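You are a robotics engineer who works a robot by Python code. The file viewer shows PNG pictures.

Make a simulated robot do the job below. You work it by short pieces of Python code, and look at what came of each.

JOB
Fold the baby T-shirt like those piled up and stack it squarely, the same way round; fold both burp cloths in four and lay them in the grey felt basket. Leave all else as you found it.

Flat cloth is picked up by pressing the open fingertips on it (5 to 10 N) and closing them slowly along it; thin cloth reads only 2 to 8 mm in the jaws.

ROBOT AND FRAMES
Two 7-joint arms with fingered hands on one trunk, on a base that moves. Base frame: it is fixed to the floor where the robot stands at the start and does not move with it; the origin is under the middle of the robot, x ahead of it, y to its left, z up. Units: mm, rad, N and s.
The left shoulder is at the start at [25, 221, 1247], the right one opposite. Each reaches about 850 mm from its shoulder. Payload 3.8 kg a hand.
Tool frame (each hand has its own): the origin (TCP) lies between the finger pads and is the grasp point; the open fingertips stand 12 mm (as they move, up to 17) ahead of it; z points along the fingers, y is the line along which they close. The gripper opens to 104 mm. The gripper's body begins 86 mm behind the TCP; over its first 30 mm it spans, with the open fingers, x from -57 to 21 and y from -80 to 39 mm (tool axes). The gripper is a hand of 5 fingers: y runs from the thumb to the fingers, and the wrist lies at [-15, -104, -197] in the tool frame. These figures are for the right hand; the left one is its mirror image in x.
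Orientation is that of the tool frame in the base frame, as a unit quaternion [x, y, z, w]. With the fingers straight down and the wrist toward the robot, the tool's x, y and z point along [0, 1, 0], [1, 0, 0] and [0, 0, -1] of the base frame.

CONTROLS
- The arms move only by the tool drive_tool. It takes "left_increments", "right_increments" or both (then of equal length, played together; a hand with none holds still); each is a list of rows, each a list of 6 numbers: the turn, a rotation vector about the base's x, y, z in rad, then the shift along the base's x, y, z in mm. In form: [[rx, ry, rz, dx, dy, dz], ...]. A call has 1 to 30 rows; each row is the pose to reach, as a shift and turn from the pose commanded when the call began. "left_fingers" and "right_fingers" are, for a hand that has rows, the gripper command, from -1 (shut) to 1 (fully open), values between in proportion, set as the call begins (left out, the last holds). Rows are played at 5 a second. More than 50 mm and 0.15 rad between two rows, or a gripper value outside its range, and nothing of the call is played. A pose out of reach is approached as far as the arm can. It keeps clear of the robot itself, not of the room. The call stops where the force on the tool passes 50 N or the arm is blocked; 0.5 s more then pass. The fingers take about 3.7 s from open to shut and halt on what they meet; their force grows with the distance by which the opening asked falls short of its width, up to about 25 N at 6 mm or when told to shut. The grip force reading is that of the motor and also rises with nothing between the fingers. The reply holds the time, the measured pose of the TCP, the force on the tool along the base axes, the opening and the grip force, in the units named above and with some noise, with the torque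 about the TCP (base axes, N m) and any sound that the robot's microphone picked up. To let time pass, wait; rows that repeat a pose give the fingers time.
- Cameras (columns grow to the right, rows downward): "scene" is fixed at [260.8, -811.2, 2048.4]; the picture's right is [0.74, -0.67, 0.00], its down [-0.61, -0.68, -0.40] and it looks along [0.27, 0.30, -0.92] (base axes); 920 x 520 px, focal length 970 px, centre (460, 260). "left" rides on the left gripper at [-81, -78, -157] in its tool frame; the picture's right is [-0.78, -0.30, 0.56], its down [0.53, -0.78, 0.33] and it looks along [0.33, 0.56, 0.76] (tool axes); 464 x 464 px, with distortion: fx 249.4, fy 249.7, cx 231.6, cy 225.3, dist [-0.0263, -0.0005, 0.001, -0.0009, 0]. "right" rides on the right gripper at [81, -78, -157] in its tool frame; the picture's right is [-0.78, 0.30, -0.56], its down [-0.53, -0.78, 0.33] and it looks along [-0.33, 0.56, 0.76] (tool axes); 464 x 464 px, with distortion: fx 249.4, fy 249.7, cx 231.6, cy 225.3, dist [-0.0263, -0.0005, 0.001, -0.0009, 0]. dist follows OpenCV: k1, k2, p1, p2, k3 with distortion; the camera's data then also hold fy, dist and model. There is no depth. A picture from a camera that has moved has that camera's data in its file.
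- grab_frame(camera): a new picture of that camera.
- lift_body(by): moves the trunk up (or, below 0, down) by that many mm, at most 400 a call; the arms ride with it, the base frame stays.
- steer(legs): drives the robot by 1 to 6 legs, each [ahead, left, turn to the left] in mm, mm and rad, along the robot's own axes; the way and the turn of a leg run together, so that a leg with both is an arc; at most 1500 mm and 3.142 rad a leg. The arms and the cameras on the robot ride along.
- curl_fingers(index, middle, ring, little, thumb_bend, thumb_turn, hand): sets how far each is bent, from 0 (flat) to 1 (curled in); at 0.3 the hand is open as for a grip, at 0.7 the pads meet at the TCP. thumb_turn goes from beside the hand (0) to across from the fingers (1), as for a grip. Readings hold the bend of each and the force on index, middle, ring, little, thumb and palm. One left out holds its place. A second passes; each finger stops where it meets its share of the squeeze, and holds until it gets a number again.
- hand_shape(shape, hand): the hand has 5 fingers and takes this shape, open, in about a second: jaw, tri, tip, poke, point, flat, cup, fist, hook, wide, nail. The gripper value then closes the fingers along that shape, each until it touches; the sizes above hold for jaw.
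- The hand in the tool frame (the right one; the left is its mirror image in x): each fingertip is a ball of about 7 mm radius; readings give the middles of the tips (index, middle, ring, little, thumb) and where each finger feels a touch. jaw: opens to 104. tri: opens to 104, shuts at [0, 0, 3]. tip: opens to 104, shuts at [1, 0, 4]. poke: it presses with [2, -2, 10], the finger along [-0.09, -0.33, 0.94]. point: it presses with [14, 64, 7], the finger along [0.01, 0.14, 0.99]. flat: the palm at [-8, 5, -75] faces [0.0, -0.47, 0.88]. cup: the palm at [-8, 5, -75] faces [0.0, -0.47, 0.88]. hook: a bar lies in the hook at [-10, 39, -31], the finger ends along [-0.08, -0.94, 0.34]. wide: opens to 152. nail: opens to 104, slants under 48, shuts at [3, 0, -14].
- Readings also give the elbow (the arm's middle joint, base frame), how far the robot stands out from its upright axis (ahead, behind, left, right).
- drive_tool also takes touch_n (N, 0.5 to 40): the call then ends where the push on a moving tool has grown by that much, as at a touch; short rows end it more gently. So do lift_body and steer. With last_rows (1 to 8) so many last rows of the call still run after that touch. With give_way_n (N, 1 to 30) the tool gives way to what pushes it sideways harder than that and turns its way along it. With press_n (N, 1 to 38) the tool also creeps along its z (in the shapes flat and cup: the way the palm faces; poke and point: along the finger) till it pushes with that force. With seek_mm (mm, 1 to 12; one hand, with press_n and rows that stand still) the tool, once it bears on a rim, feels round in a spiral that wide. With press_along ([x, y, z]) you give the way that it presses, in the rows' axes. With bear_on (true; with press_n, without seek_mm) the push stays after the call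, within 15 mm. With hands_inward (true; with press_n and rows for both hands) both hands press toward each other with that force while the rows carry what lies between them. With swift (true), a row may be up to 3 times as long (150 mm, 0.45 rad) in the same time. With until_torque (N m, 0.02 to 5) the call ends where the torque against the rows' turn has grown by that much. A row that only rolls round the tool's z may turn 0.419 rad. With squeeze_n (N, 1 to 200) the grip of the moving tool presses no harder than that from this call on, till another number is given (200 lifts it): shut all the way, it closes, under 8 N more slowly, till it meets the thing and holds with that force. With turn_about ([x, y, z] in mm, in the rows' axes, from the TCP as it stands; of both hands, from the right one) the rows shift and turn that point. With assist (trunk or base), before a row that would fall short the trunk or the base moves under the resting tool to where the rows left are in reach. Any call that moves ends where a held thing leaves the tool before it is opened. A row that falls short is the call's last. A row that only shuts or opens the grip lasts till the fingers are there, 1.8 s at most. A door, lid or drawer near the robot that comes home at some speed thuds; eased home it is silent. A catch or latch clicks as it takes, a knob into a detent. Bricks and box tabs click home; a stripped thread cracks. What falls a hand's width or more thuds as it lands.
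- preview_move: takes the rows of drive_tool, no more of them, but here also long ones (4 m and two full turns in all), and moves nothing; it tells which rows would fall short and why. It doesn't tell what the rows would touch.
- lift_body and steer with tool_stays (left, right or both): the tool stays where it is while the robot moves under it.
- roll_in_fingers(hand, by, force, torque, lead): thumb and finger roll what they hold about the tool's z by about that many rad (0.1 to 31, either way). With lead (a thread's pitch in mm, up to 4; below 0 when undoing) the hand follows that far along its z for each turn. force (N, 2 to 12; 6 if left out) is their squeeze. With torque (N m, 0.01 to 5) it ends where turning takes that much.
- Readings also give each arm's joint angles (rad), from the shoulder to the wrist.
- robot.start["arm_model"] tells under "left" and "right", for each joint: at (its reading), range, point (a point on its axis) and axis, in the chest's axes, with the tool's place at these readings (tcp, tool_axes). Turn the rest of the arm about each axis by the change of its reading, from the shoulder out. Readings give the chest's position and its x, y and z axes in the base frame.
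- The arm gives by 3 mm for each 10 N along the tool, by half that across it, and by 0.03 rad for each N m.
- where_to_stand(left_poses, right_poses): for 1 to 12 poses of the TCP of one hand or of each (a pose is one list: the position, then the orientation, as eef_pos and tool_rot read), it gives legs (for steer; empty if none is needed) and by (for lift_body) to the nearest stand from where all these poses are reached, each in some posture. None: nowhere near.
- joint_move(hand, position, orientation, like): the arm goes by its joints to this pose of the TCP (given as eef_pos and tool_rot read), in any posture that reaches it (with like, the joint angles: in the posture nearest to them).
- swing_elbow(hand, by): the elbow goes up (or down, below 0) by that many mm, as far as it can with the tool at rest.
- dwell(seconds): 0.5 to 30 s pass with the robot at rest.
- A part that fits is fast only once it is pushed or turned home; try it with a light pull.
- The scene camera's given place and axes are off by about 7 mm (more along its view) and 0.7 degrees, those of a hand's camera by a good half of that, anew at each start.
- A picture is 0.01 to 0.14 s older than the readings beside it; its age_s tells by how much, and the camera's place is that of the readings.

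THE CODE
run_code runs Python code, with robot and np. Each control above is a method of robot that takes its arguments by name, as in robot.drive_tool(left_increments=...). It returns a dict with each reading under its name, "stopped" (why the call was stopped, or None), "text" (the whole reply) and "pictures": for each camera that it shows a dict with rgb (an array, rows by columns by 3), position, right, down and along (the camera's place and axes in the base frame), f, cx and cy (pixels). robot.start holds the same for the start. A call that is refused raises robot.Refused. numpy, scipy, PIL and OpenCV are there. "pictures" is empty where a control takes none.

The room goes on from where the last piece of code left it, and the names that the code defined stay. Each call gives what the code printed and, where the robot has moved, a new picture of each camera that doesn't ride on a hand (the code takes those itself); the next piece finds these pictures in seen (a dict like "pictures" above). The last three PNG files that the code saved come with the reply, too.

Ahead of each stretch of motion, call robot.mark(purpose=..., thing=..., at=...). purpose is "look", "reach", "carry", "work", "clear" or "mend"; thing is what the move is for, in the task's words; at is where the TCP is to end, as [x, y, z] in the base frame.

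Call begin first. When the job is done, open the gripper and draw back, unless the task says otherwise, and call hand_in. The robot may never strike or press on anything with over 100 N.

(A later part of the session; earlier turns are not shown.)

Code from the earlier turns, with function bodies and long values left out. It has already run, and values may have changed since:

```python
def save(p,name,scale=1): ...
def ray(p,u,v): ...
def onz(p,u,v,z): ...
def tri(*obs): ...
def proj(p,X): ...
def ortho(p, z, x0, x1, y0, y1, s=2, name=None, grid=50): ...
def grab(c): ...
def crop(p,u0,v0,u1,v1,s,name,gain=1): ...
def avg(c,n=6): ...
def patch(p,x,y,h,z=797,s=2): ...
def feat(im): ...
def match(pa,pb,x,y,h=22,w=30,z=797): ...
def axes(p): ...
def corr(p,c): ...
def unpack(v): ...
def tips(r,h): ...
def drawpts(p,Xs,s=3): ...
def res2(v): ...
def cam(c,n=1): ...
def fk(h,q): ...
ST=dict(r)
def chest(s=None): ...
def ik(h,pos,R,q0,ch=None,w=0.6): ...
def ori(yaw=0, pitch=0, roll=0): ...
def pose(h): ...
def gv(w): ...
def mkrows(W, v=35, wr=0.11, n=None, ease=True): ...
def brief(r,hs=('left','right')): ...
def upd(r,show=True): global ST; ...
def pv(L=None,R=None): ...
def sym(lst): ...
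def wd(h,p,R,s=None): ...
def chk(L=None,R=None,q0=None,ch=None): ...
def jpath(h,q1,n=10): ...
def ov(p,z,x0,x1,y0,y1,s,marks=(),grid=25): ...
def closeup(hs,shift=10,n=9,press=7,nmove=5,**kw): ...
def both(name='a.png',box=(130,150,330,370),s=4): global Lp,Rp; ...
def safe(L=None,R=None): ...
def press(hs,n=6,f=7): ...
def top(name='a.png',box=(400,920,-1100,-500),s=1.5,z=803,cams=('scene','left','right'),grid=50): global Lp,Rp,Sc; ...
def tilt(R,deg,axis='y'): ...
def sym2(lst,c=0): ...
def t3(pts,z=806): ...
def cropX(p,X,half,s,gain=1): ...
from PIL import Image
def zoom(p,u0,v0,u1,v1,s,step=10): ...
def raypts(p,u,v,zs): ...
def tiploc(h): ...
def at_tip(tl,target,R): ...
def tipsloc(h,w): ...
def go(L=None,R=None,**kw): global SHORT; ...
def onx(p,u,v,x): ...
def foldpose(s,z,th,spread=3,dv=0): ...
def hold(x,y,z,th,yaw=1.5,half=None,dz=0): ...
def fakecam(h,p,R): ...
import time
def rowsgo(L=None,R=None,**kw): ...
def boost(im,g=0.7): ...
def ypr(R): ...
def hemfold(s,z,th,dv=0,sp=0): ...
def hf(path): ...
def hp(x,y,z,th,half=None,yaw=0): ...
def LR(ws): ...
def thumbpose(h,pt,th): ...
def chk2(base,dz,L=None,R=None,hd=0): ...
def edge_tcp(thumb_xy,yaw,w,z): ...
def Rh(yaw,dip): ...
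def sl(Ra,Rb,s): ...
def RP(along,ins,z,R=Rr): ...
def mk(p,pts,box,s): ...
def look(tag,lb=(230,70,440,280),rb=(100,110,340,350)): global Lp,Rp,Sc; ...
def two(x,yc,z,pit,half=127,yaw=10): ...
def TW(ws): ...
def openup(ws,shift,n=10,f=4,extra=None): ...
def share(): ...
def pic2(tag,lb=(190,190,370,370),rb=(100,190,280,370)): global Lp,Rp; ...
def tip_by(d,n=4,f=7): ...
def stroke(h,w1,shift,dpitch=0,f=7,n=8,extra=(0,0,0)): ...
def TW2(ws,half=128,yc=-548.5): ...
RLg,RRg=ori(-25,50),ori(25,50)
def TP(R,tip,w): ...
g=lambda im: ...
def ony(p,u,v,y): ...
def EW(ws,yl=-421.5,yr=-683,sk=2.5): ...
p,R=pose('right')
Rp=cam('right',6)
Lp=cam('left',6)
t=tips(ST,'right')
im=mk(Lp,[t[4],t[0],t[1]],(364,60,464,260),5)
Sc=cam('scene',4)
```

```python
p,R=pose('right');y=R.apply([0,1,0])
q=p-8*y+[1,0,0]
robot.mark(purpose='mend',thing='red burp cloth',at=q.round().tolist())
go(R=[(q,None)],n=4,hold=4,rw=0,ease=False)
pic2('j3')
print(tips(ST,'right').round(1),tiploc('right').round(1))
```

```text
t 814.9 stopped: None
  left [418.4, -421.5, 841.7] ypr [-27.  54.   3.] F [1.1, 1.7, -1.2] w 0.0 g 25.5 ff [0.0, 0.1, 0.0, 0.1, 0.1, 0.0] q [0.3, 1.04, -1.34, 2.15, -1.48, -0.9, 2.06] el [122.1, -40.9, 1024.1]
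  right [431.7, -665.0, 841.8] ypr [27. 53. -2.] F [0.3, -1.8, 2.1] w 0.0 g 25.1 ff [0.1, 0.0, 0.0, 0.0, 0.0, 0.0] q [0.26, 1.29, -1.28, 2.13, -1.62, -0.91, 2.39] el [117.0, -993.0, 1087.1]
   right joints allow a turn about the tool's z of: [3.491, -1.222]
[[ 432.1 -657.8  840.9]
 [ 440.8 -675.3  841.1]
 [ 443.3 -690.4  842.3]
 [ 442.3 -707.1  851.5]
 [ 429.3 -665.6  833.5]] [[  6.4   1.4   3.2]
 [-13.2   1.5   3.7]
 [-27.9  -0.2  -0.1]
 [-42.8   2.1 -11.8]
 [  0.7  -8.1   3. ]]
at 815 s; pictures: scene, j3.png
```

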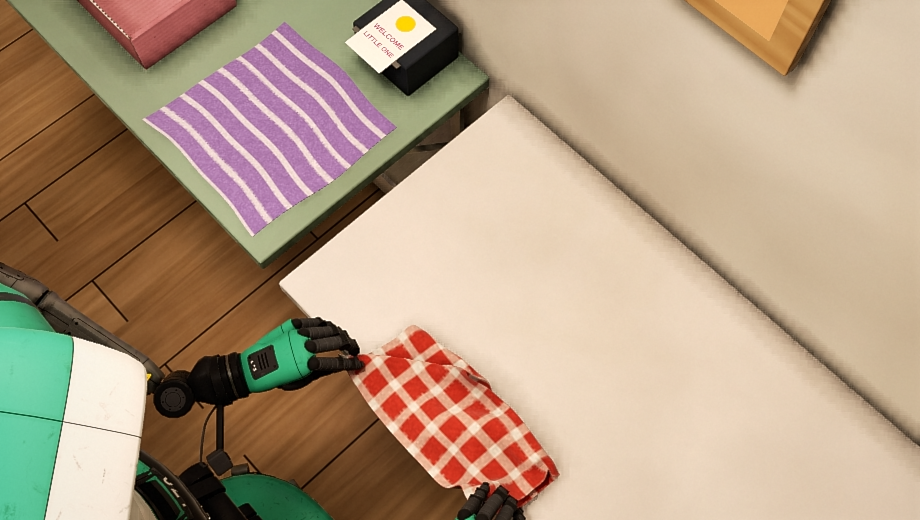

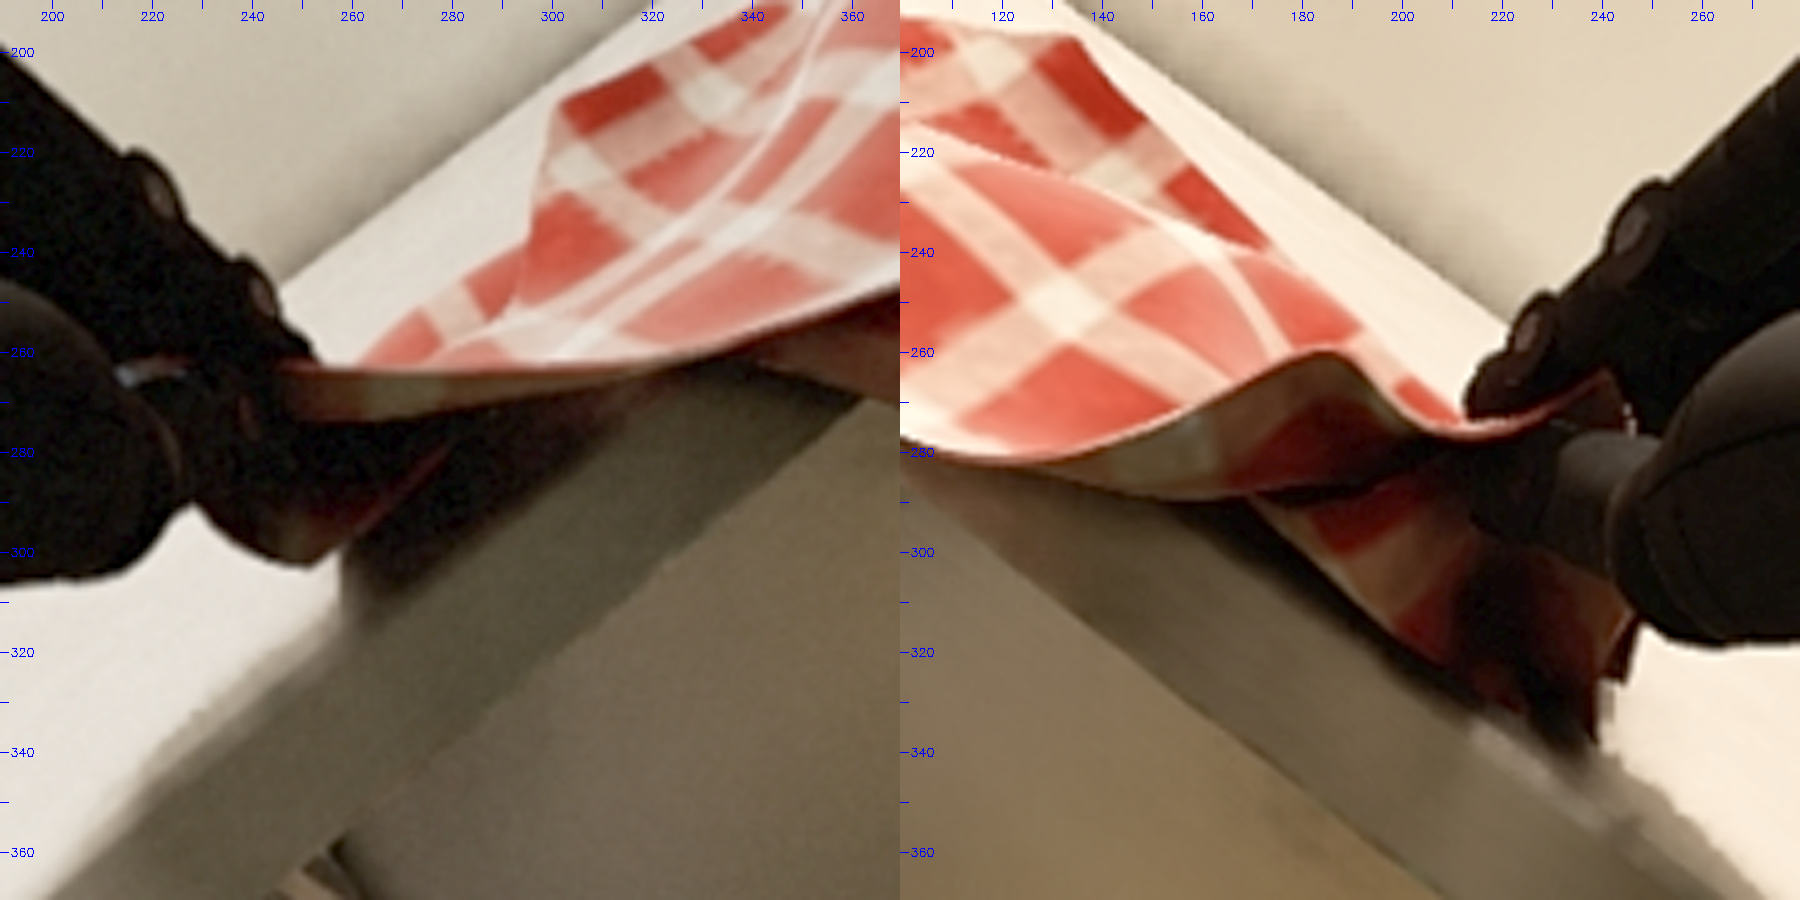

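```python
print(RLg.as_matrix().round(2),RRg.as_matrix().round(2))
```

```text
[[ 0.42  0.58  0.69]
 [ 0.91 -0.27 -0.32]
 [ 0.    0.77 -0.64]] [[-0.42  0.58  0.69]
 [ 0.91  0.27  0.32]
 [-0.    0.77 -0.64]]
at 815 s; pictures: none, as the robot has not moved
```

```python
W=EW([(432,880,0),(448,935,3),(462,990,8)],yl=-421.5,yr=-680,sk=3)
W['R'][0]=((440,-672,880),W['R'][0][1])
chk(**W)
print(safe(**W))
robot.mark(purpose='mend',thing='red burp cloth',at=[462,-550,990])
go(**W,v=24)
pic2('j4',lb=(180,150,420,390),rb=(50,150,290,390))
```

```text
l [ 429. -422.  880.] d 310 [ 0.21  1.09 -1.14  2.3  -1.25 -0.78  1.89] 0.0 [ 111.  -32. 1035.]
l [ 445. -422.  935.] d 268 [ 0.24  1.13 -0.99  2.45 -0.88 -0.74  1.64] 0.0 [ 116.  -23. 1050.]
l [ 459. -422.  990.] d 236 [ 1.    1.24 -1.51  2.5  -0.53 -0.81  1.71] 15.7 [ 177.  -10. 1118.]
r [ 440 -672  880] d 316 [ 0.22  1.42 -1.13  2.27 -1.45 -0.81  2.34] 0.0 [  112. -1004.  1123.]
r [ 451 -680  935] d 274 [ 0.27  1.59 -1.03  2.43 -1.22 -0.73  2.31] 0.0 [  109. -1012.  1175.]
r [ 465 -680  990] d 243 [ 0.26  1.74 -0.79  2.5  -0.92 -0.58  2.31] 7.8 [  107. -1011.  1223.]
left hand would fall short: row 3 (row 3: joint 4 at its end (1 is at the shoulder); short by 29.0 mm and 0.052 rad; the last pose is in reach with the trunk moved by 50.0 mm; with assist the robot looks for a place from which the rows are in reach)
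right hand would fall short: row 3 (row 3: joint 4 at its end (1 is at the shoulder); short by 16.0 mm and 0.017 rad; the last pose is in reach with the trunk moved by 50.0 mm; with assist the robot looks for a place from which the rows are in reach)
left fingertips at the last pose, as now bent (base frame): [[461.0, -430.0, 990.0], [469.0, -413.0, 989.0], [471.0, -396.0, 987.0], [471.0, -379.0, 998.0], [460.0, -420.0, 986.0]]
right fingertips at the last pose, as now bent (base frame): [[467.0, -672.0, 989.0], [475.0, -690.0, 988.0], [477.0, -705.0, 989.0], [478.0, -722.0, 998.0], [463.0, -681.0, 982.0]]
False
t 816.8 stopped: None
  left [453.2, -422.0, 962.5] ypr [-23.  45.  -3.] F [0.8, 1.2, -1.3] w 0.0 g 24.7 ff [0.0, 0.0, 0.1, 0.1, 0.0, 0.0] q [0.53, 1.2, -1.18, 2.51, -0.68, -0.8, 1.62] el [145.0, -14.8, 1079.9]
  right [463.8, -680.1, 974.9] ypr [22. 44.  3.] F [0.4, -1.7, 1.4] w 0.0 g 25.2 ff [0.0, 0.0, 0.0, 0.0, 0.0, 0.0] q [0.45, 1.68, -1.04, 2.51, -0.96, -0.62, 2.23] el [103.0, -1013.1, 1204.1]
   left hand out of reach, approached as far as the arm can: row 7 (row 7: joint 4 at its end (1 is at the shoulder); short by 15.0 mm and 0.017 rad) | left joints allow a turn about the tool's z of: [0.873, 0.0] | right joints allow a turn about the tool's z of: [0.0, -0.524]
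!! left ended 28.1 mm from its aim: time: 816.8
left_eef_pos: [453.2, -422.0, 962.5]
left_tool_rot: [0.775, 0.5, 0.194, 0.335]
left_ft_force: [0.8, 1.2, -1.3]
left_moment: [-0.1, -0.12, -0.2]
left_width: 0.0
left_grasp_force: 24.7
left_shape: jaw
left_bend: [0.7, 0.71, 0.72, 0.72, 0.7, 1.0]
left_finger forces: [0.0, 0.0, 0.1, 0.1, 0.0, 0.0]
left_fingertips: [[-6.6, 2.8, 4.8], [12.9, 2.6, 3.4], [28.4, -0.7, 0.8], [42.8, 1.9, -11.8], [2.1, -2.2, 3.3]]
le
!! right ended 15.1 mm from its aim: time: 816.8
left_eef_pos: [453.2, -422.0, 962.5]
left_tool_rot: [0.775, 0.5, 0.194, 0.335]
left_ft_force: [0.8, 1.2, -1.3]
left_moment: [-0.1, -0.12, -0.2]
left_width: 0.0
left_grasp_force: 24.7
left_shape: jaw
left_bend: [0.7, 0.71, 0.72, 0.72, 0.7, 1.0]
left_finger forces: [0.0, 0.0, 0.1, 0.1, 0.0, 0.0]
left_fingertips: [[-6.6, 2.8, 4.8], [12.9, 2.6, 3.4], [28.4, -0.7, 0.8], [42.8, 1.9, -11.8], [2.1, -2.2, 3.3]]
le
at 818 s; pictures: scene, j4.png
```

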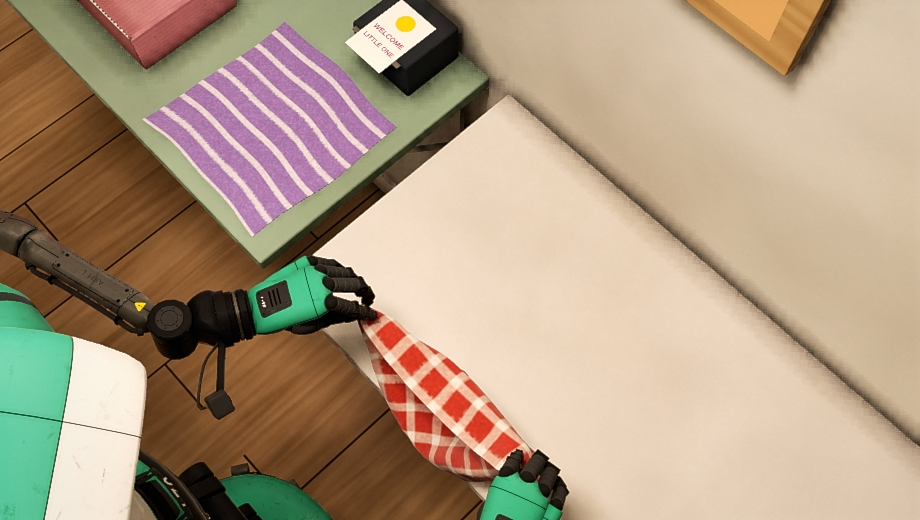

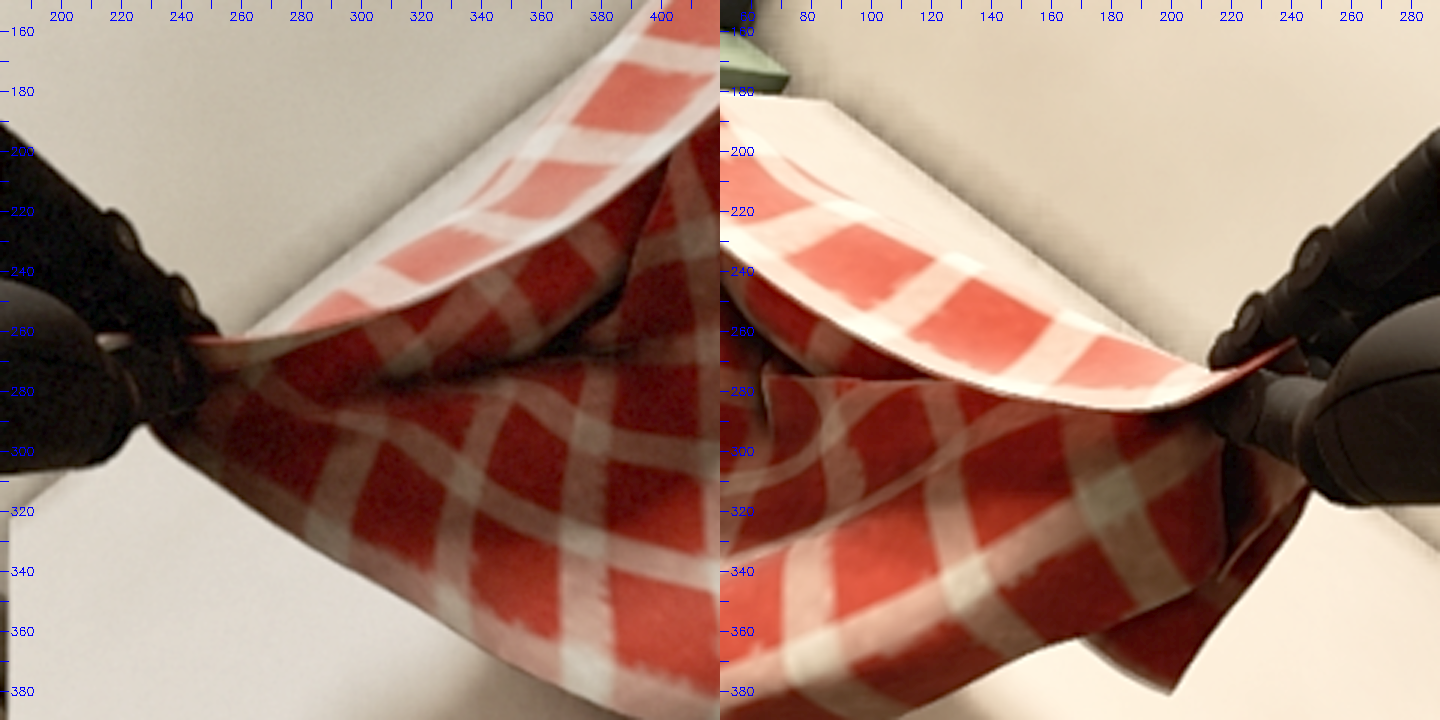

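```python
Image.fromarray((255*(np.hstack([Lp['rgb'],Rp['rgb']])/255.)**0.7).astype(np.uint8)).resize((1856,928)).save('j5_raw.png')
Sc=cam('scene',3)
Image.fromarray(zoom(Sc,330,280,570,520,4)).save('j5_s.png')
print(ST['trunk travel left (down, up)'],ST['chest position'])
```

```text
[-268.0, 189.0] [45.3, -499.4, 1196.4]
at 818 s; pictures: j5_raw.png, j5_s.png
```

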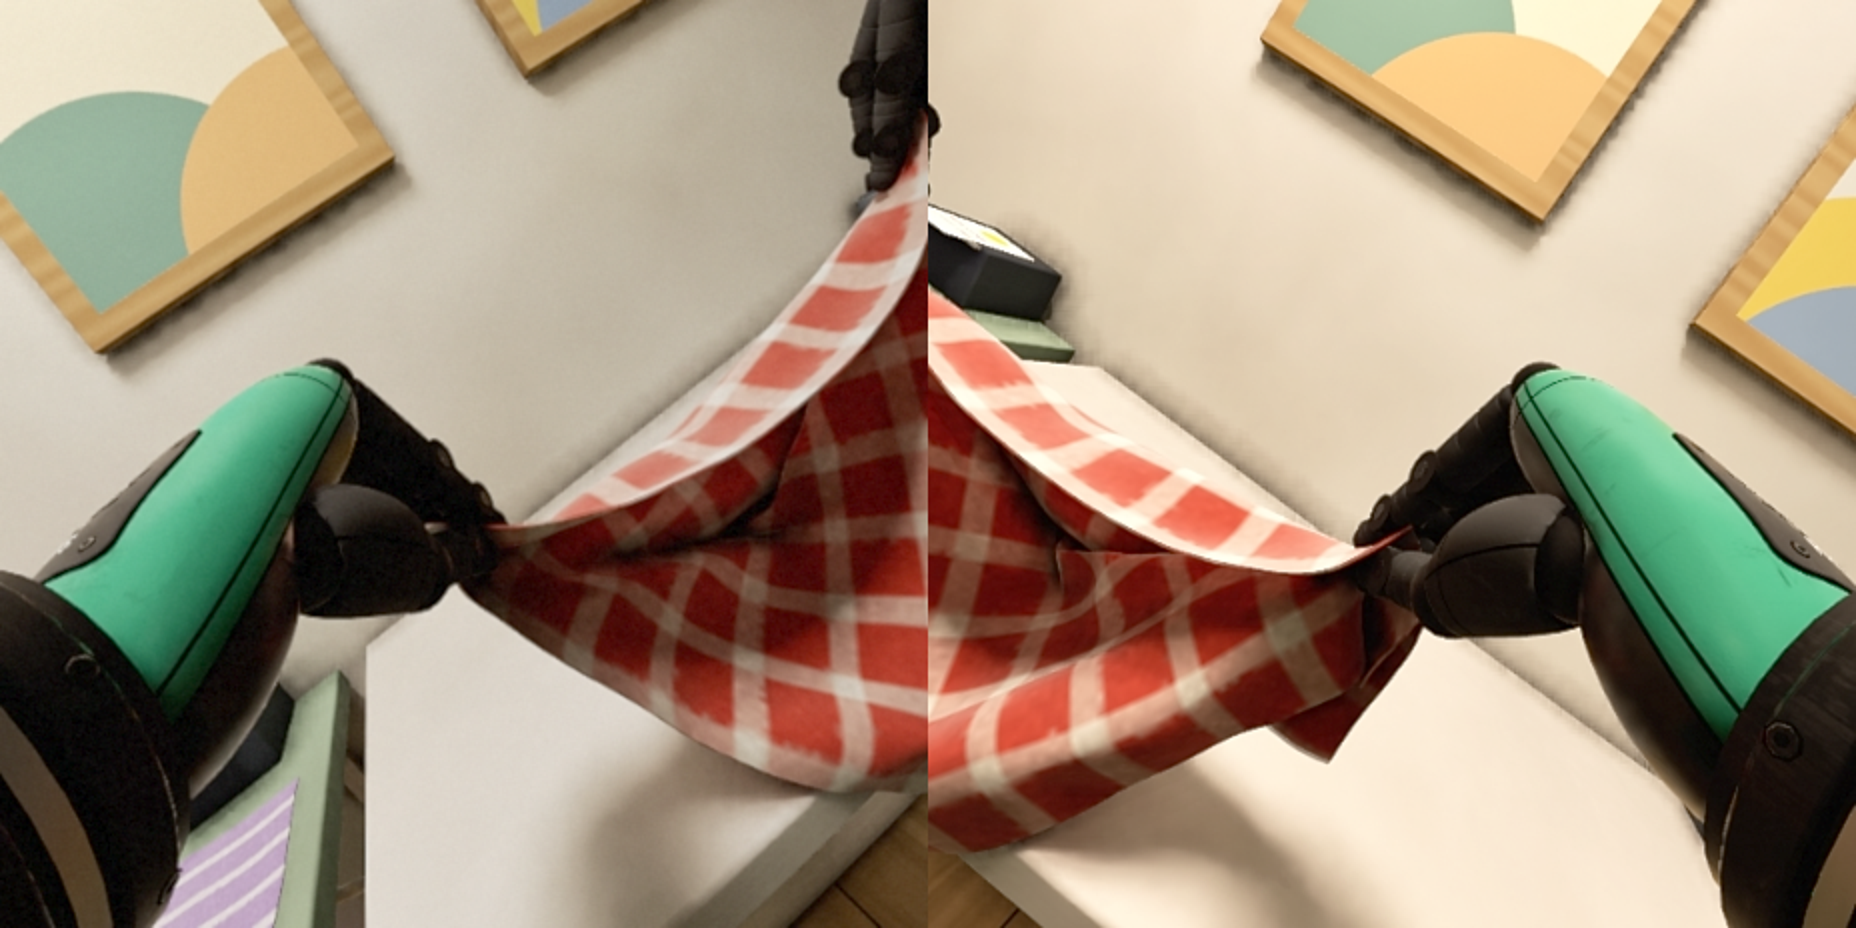

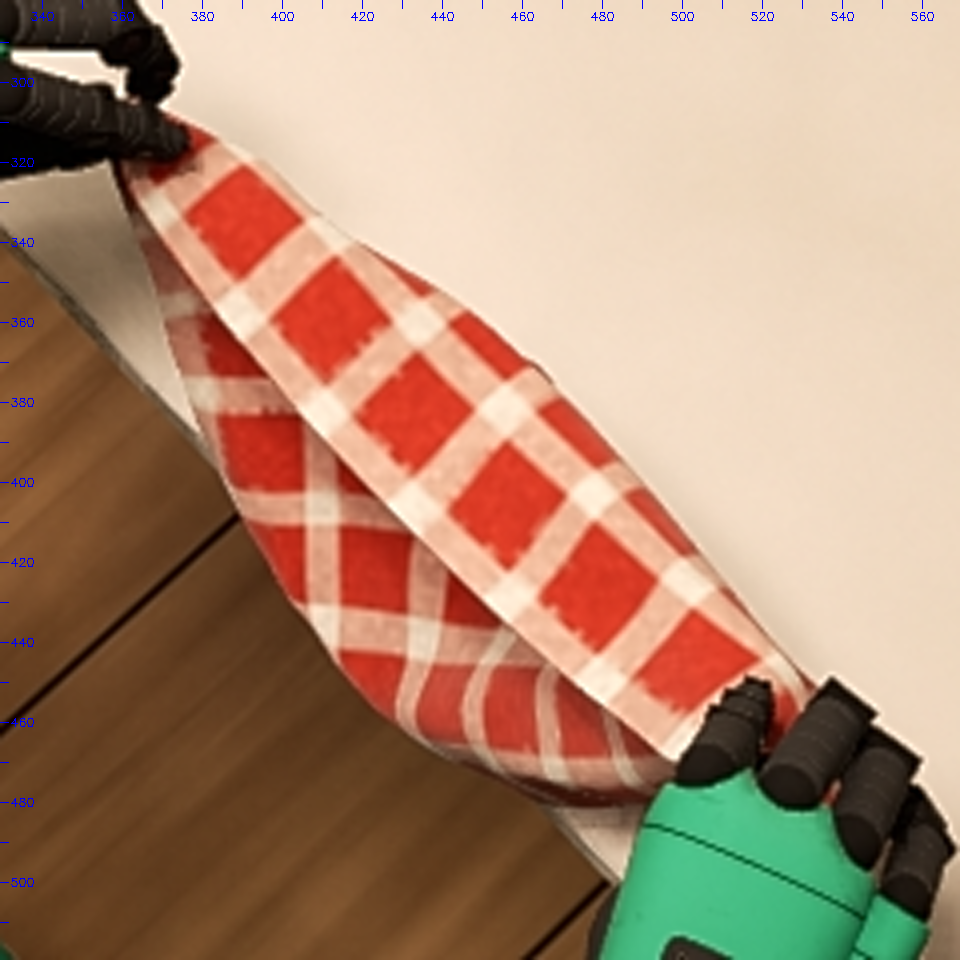

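```python
for u,v in [(201,381),(170,362),(10,425),(215,345),(245,315)]:
    print((u,v),[onz(Rp,u,v,z).round() for z in (803,850,900,940)])
for u,v in [(380,387),(430,397),(300,337)]:
    print('L',(u,v),[onz(Lp,u,v,z).round() for z in (803,850,900)])
Rp=cam('right',5)
im=zoom(Rp,0,240,260,440,5)
Image.fromarray((255*(im/255.)**0.5).astype(np.uint8)).save('j6_r.png')
Lp=cam('left',5)
im=zoom(Lp,210,180,464,420,5)
Image.fromarray((255*(im/255.)**0.5).astype(np.uint8)).save('j6_l.png')
```

```text
(201, 381) [array([ 569., -733.,  803.]), array([ 511., -722.,  850.]), array([ 450., -710.,  900.]), array([ 401., -701.,  940.])]
(170, 362) [array([ 561., -687.,  803.]), array([ 505., -685.,  850.]), array([ 445., -683.,  900.]), array([ 398., -682.,  940.])]
(10, 425) [array([ 412., -618.,  803.]), array([ 386., -630.,  850.]), array([ 359., -643.,  900.]), array([ 336., -653.,  940.])]
(215, 345) [array([ 650., -731.,  803.]), array([ 576., -721.,  850.]), array([ 498., -709.,  900.]), array([ 435., -700.,  940.])]
(245, 315) [array([ 811., -766.,  803.]), array([ 705., -749.,  850.]), array([ 592., -730.,  900.]), array([ 502., -715.,  940.])]
L (380, 387) [array([ 447., -461.,  803.]), array([ 409., -453.,  850.]), array([ 368., -444.,  900.])]
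L (430, 397) [array([ 416., -482.,  803.]), array([ 385., -469.,  850.]), array([ 351., -455.,  900.])]
L (300, 337) [array([ 564., -436.,  803.]), array([ 500., -433.,  850.]), array([ 433., -430.,  900.])]
at 818 s; pictures: j6_r.png, j6_l.png
```

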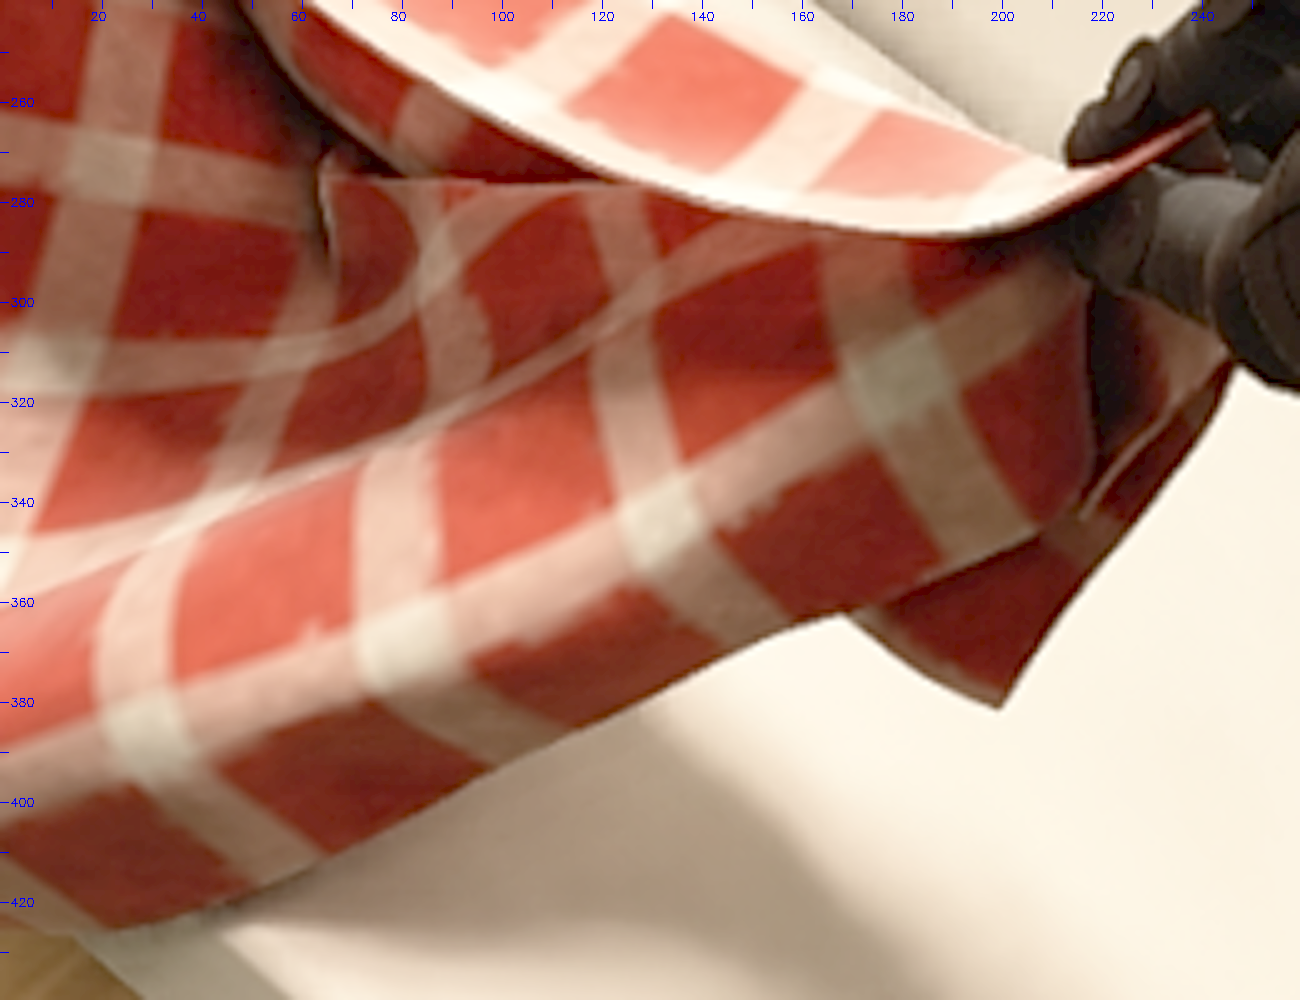

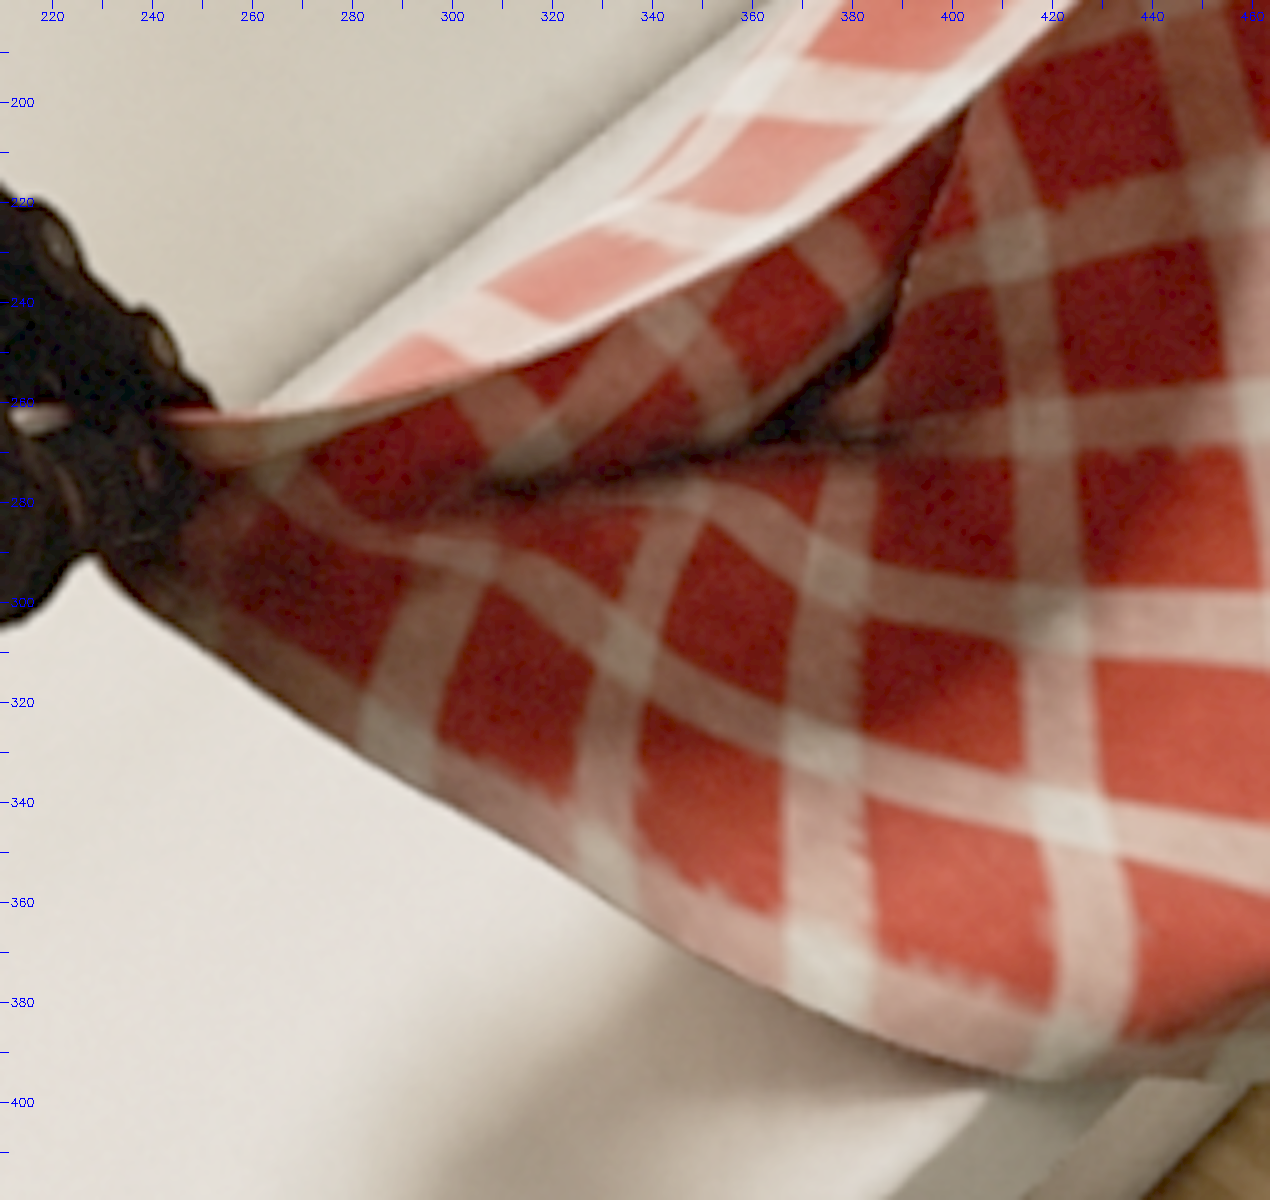

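```python
Lp=cam('left',8);Rp=cam('right',8)
t=tips(ST,'right')
a=mk(Lp,list(t),(390,50,464,190),8)
Image.fromarray((255*(a/255.)**0.55).astype(np.uint8)).save('j7_l.png')
b=mk(Rp,list(t),(180,250,260,350),12)
Image.fromarray(np.clip(255*(b/160.)**0.55,0,255).astype(np.uint8)).save('j7_r.png')
print(t.round(1),tiploc('right').round(1),tiploc('left').round(1),ST['right_bend'])
```

```text
[[ 465.4 -672.5  974.8]
 [ 474.2 -689.3  971.8]
 [ 475.3 -705.5  973.6]
 [ 475.8 -722.1  982.9]
 [ 460.  -680.7  967.1]] [[  6.2   3.1   3.5]
 [-12.8   2.2   5.7]
 [-27.9  -0.2  -0.1]
 [-42.8   2.1 -11.8]
 [  0.7  -8.1   3. ]] [[ -6.6   2.8   4.8]
 [ 12.9   2.6   3.4]
 [ 28.4  -0.7   0.8]
 [ 42.8   1.9 -11.8]
 [  2.1  -2.2   3.3]] [0.7, 0.71, 0.72, 0.72, 0.7, 1.0]
at 818 s; pictures: j7_l.png, j7_r.png
```

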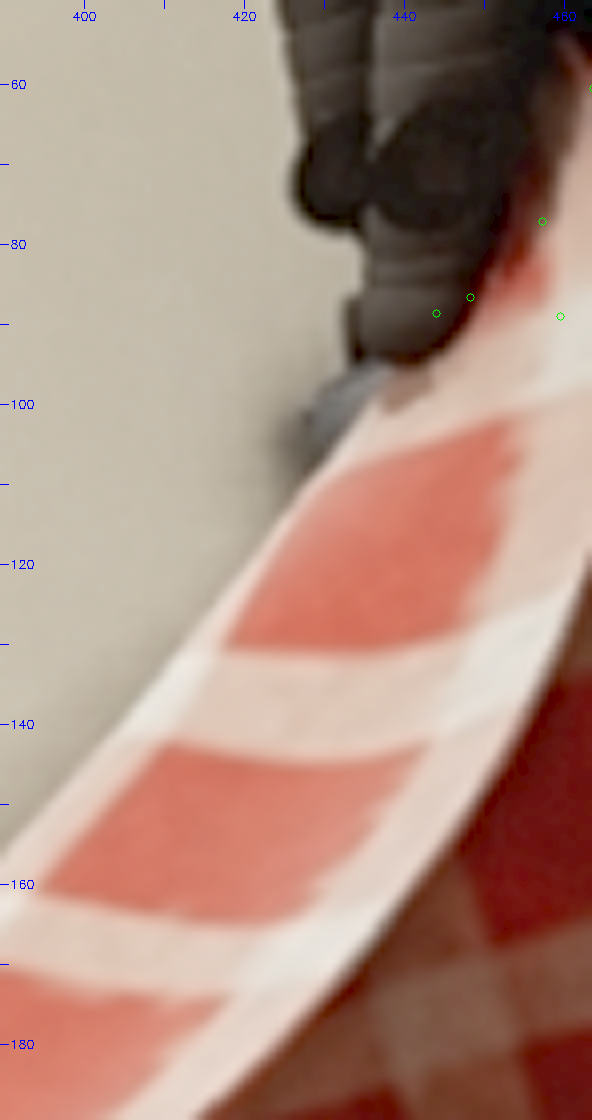

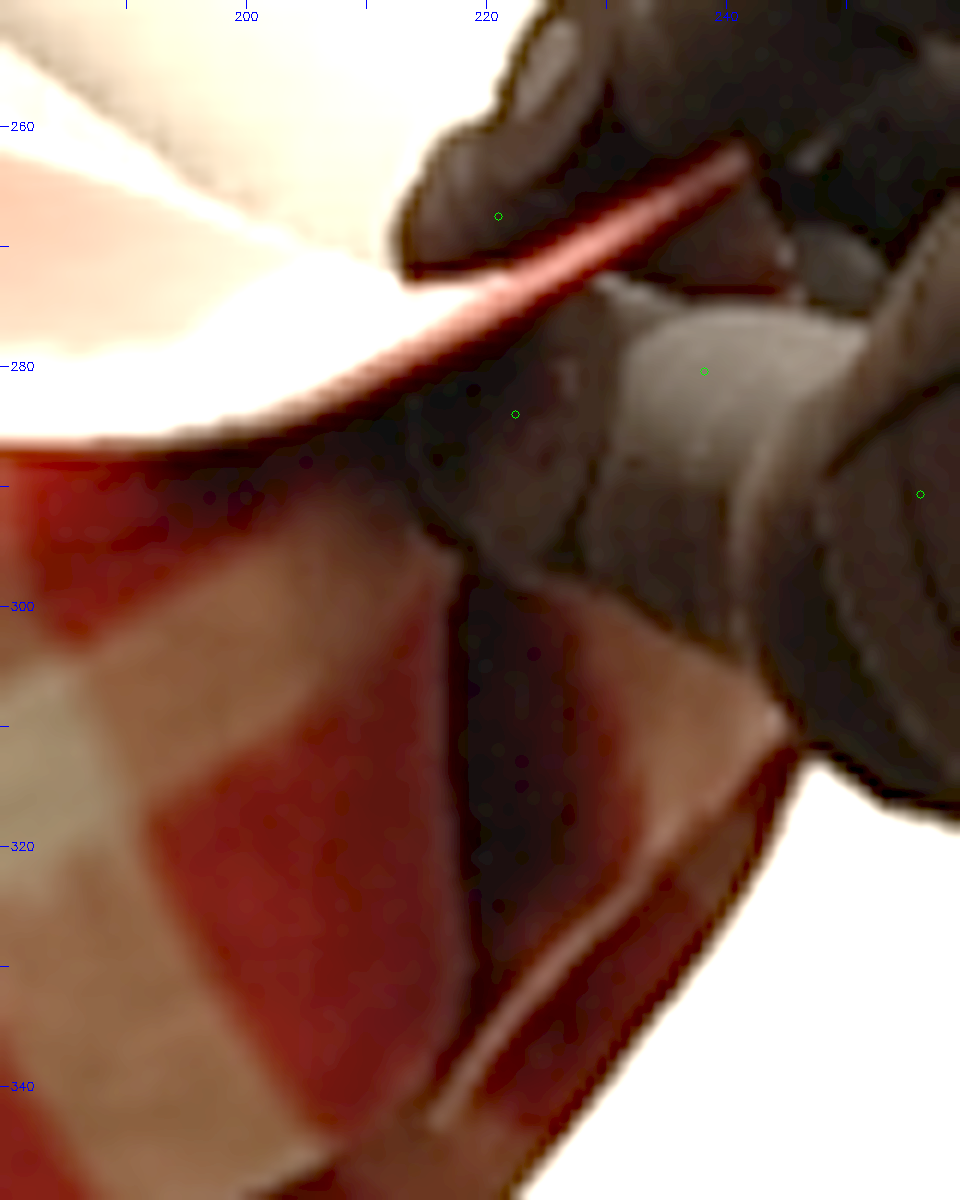

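```python
robot.mark(purpose='mend',thing='red burp cloth',at=[458,-550,1130])
upd(robot.lift_body(by=160))
Lp=cam('left',4);Rp=cam('right',4);Sc=cam('scene',3)
Image.fromarray((255*(np.hstack([Lp['rgb'],Rp['rgb']])/255.)**0.65).astype(np.uint8)).resize((1856,928),Image.BICUBIC).save('j8_raw.png')
Image.fromarray(zoom(Sc,330,230,620,520,4)).save('j8_s.png')
```

```text
t 818.3 stopped: None
  left [453.2, -422.0, 962.3] ypr [-23.  45.  -3.] F [0.7, 1.4, -1.3] w 0.0 g 24.8 ff [0.0, 0.0, 0.1, 0.1, 0.0, 0.0] q [0.53, 1.2, -1.18, 2.51, -0.69, -0.8, 1.62] el [145.0, -14.8, 1079.9]
  right [463.3, -679.9, 974.5] ypr [22. 44.  3.] F [0.7, -1.8, 1.2] w 0.0 g 25.0 ff [0.0, 0.1, 0.0, 0.0, 0.0, 0.0] q [0.45, 1.68, -1.04, 2.51, -0.96, -0.62, 2.23] el [103.0, -1013.1, 1204.1]
   right hand out of reach, approached as far as the arm can: row 1
at 818 s; pictures: scene, j8_raw.png, j8_s.png
```

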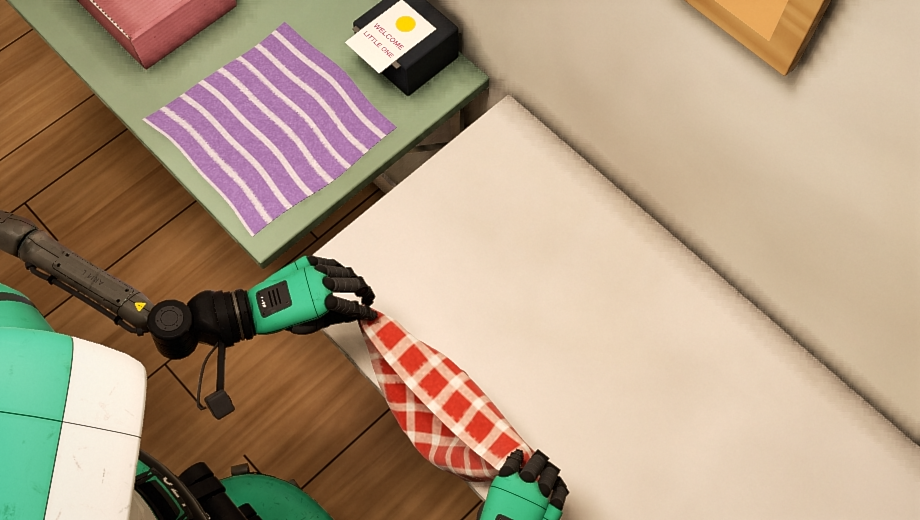

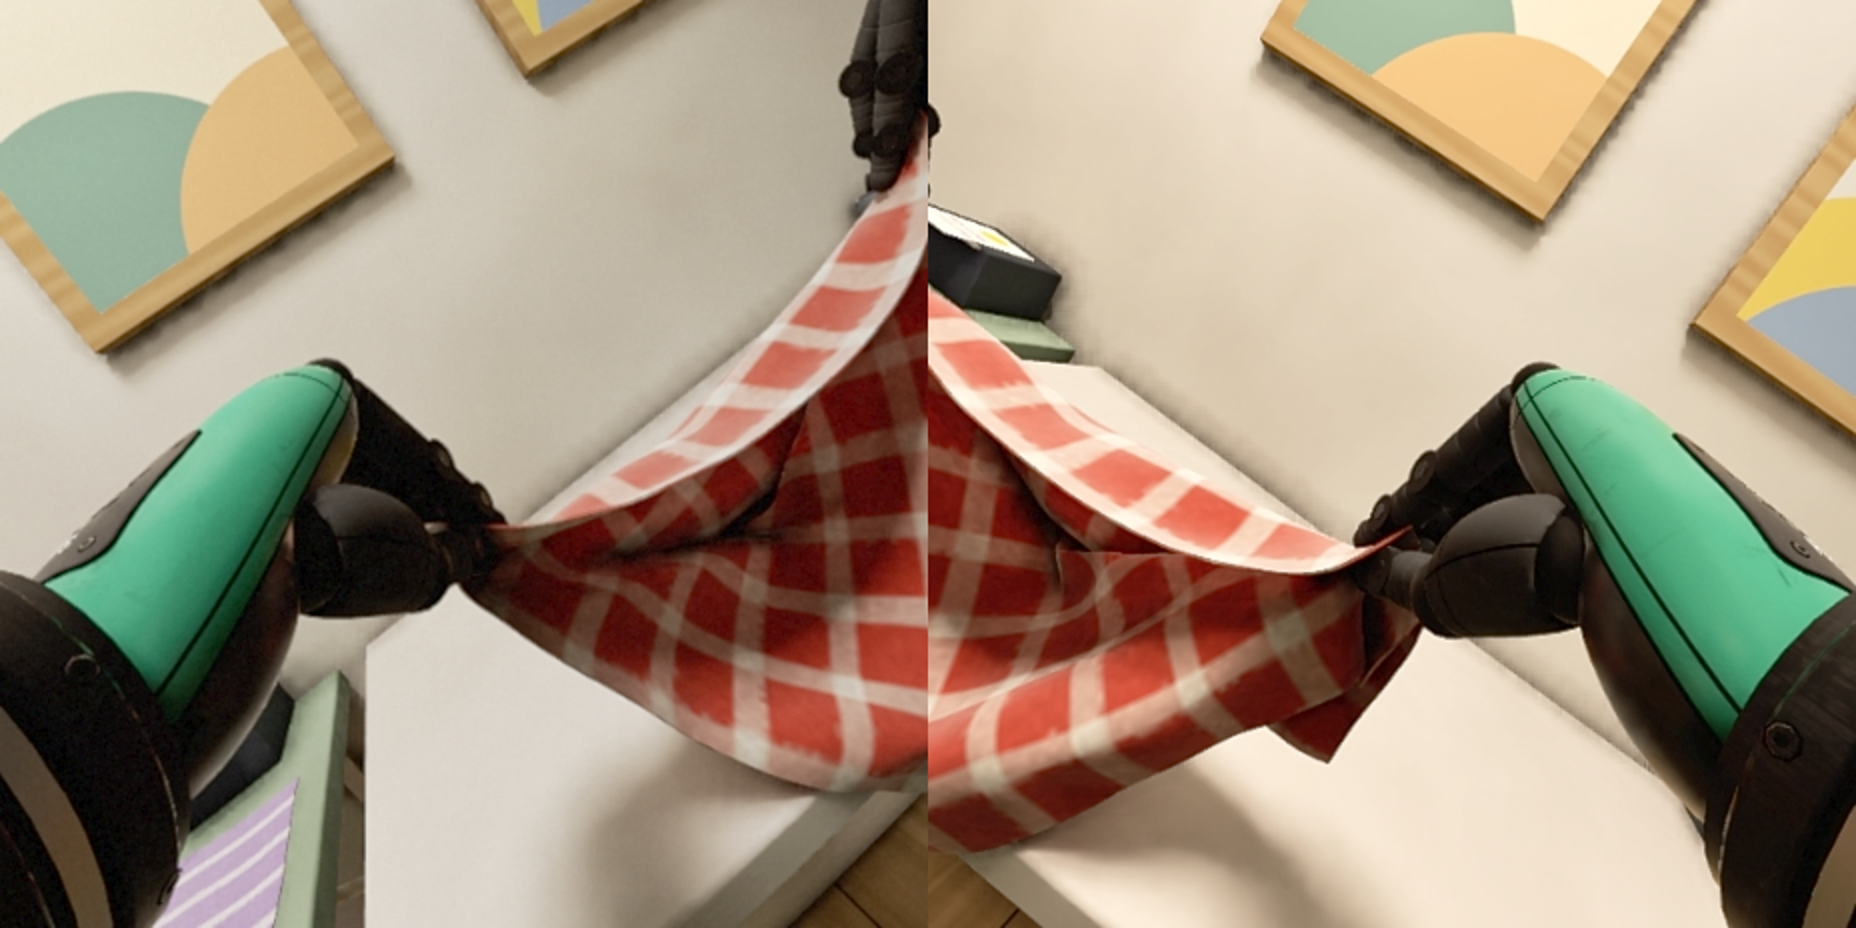

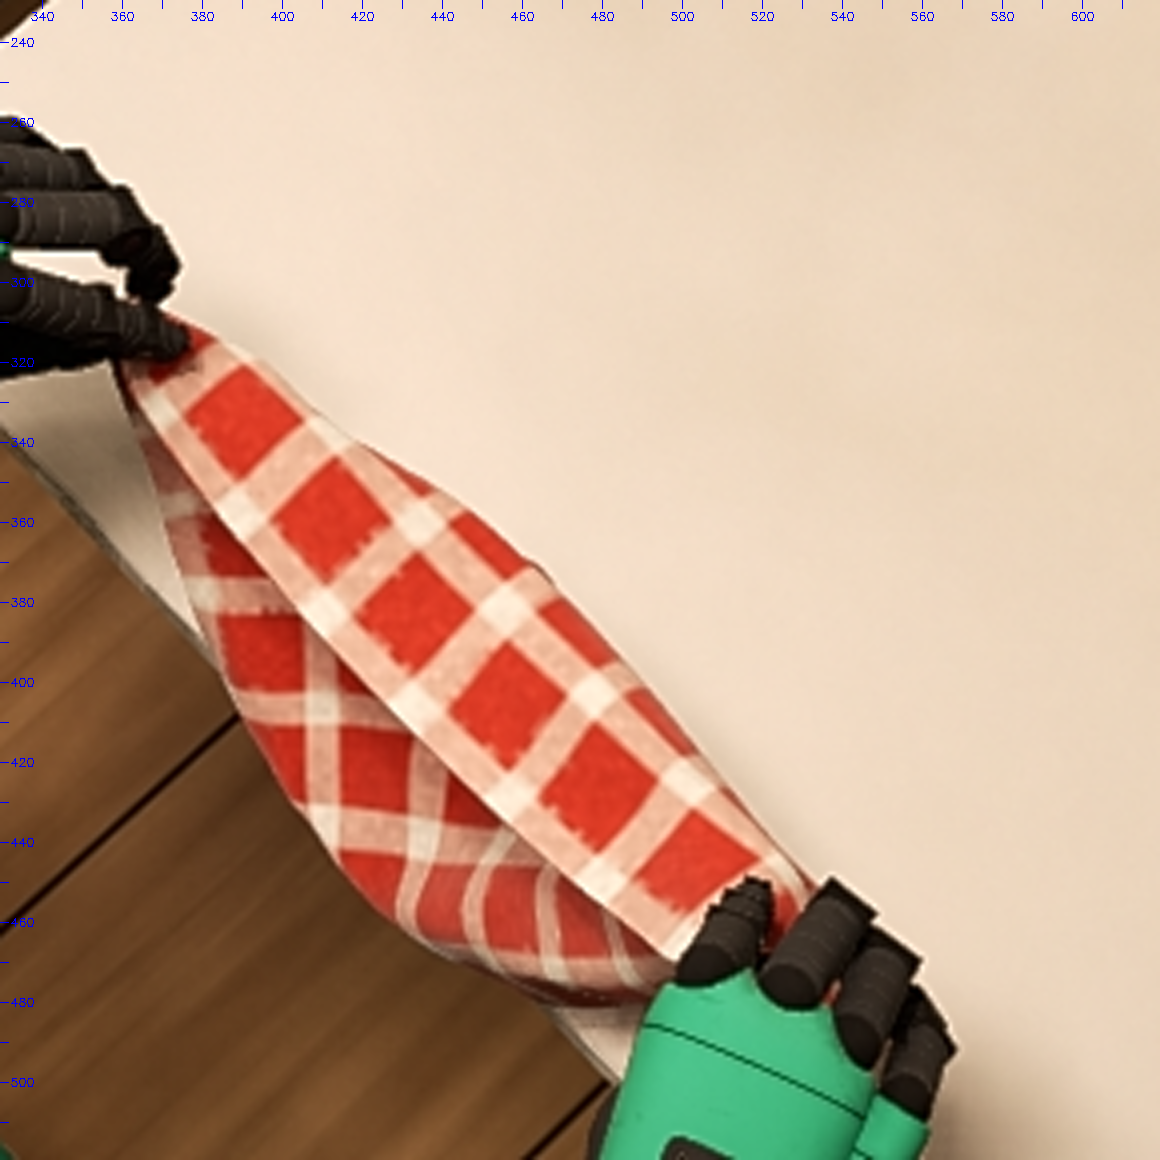

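```python
W=EW([(515,1010,11),(570,1065,15),(605,1120,18)],yl=-421.5,yr=-683,sk=3)
chk(**W)
print(safe(**W))
```

```text
l [ 512. -422. 1010.] d 273 [ 0.77  1.14 -1.05  2.43 -0.08 -0.78  1.34] 0.0 [ 183.  -23. 1088.]
l [ 567. -422. 1065.] d 316 [ 1.01  1.03 -1.    2.28  0.39 -0.81  1.08] 0.0 [ 226.  -39. 1102.]
l [ 602. -422. 1120.] d 356 [ 1.21  0.94 -0.97  2.12  0.68 -0.89  0.91] 0.0 [ 260.  -55. 1122.]
r [ 518 -683 1010] d 280 [ 0.57  1.59 -0.86  2.41 -0.32 -0.42  1.8 ] 0.0 [  116. -1012.  1186.]
r [ 573 -683 1065] d 322 [ 0.91  1.42 -0.9   2.25  0.6  -0.45  1.01] 0.0 [  151. -1005.  1161.]
r [ 608 -683 1120] d 361 [ 1.11  1.28 -0.86  2.1   1.01 -0.64  0.67] 0.0 [ 191. -992. 1153.]
True
at 818 s; pictures: scene
```

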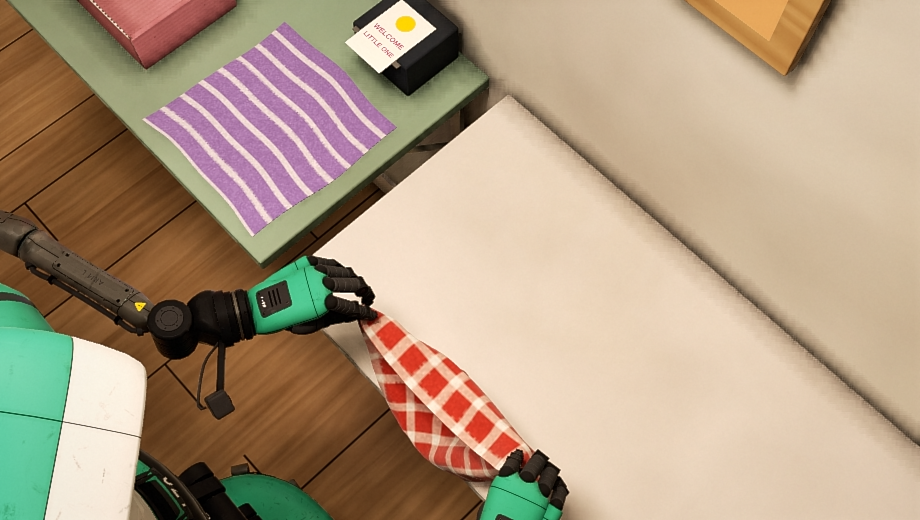

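```python
robot.mark(purpose='mend',thing='red burp cloth',at=[605,-552,1120])
go(**W,v=26)
time.sleep(1)
Lp=cam('left',4);Rp=cam('right',4);Sc=cam('scene',3)
Image.fromarray((255*(np.hstack([Lp['rgb'],Rp['rgb']])/255.)**0.65).astype(np.uint8)).resize((1856,928),Image.BICUBIC).save('j9_raw.png')
Image.fromarray(zoom(Sc,400,140,720,460,4)).save('j9_s.png')
```

```text
t 820.8 stopped: None
  left [602.6, -421.3, 1120.2] ypr [-19.  33.  -9.] F [0.6, 1.1, -1.4] w 0.0 g 24.5 ff [0.0, 0.0, 0.0, 0.0, 0.1, 0.0] q [1.31, 0.98, -1.09, 2.12, 0.69, -0.85, 0.97] el [259.0, -48.9, 1141.1]
  right [607.6, -683.2, 1120.7] ypr [19. 33.  9.] F [0.6, -0.8, 0.7] w 0.0 g 24.9 ff [0.1, 0.1, 0.1, 0.1, 0.0, 0.0] q [1.1, 1.27, -0.84, 2.1, 1.04, -0.65, 0.64] el [192.0, -992.2, 1151.0]
   left joints allow a turn about the tool's z of: [0.524, -2.269] | right joints allow a turn about the tool's z of: [2.443, -0.175]
at 822 s; pictures: scene, j9_raw.png, j9_s.png
```

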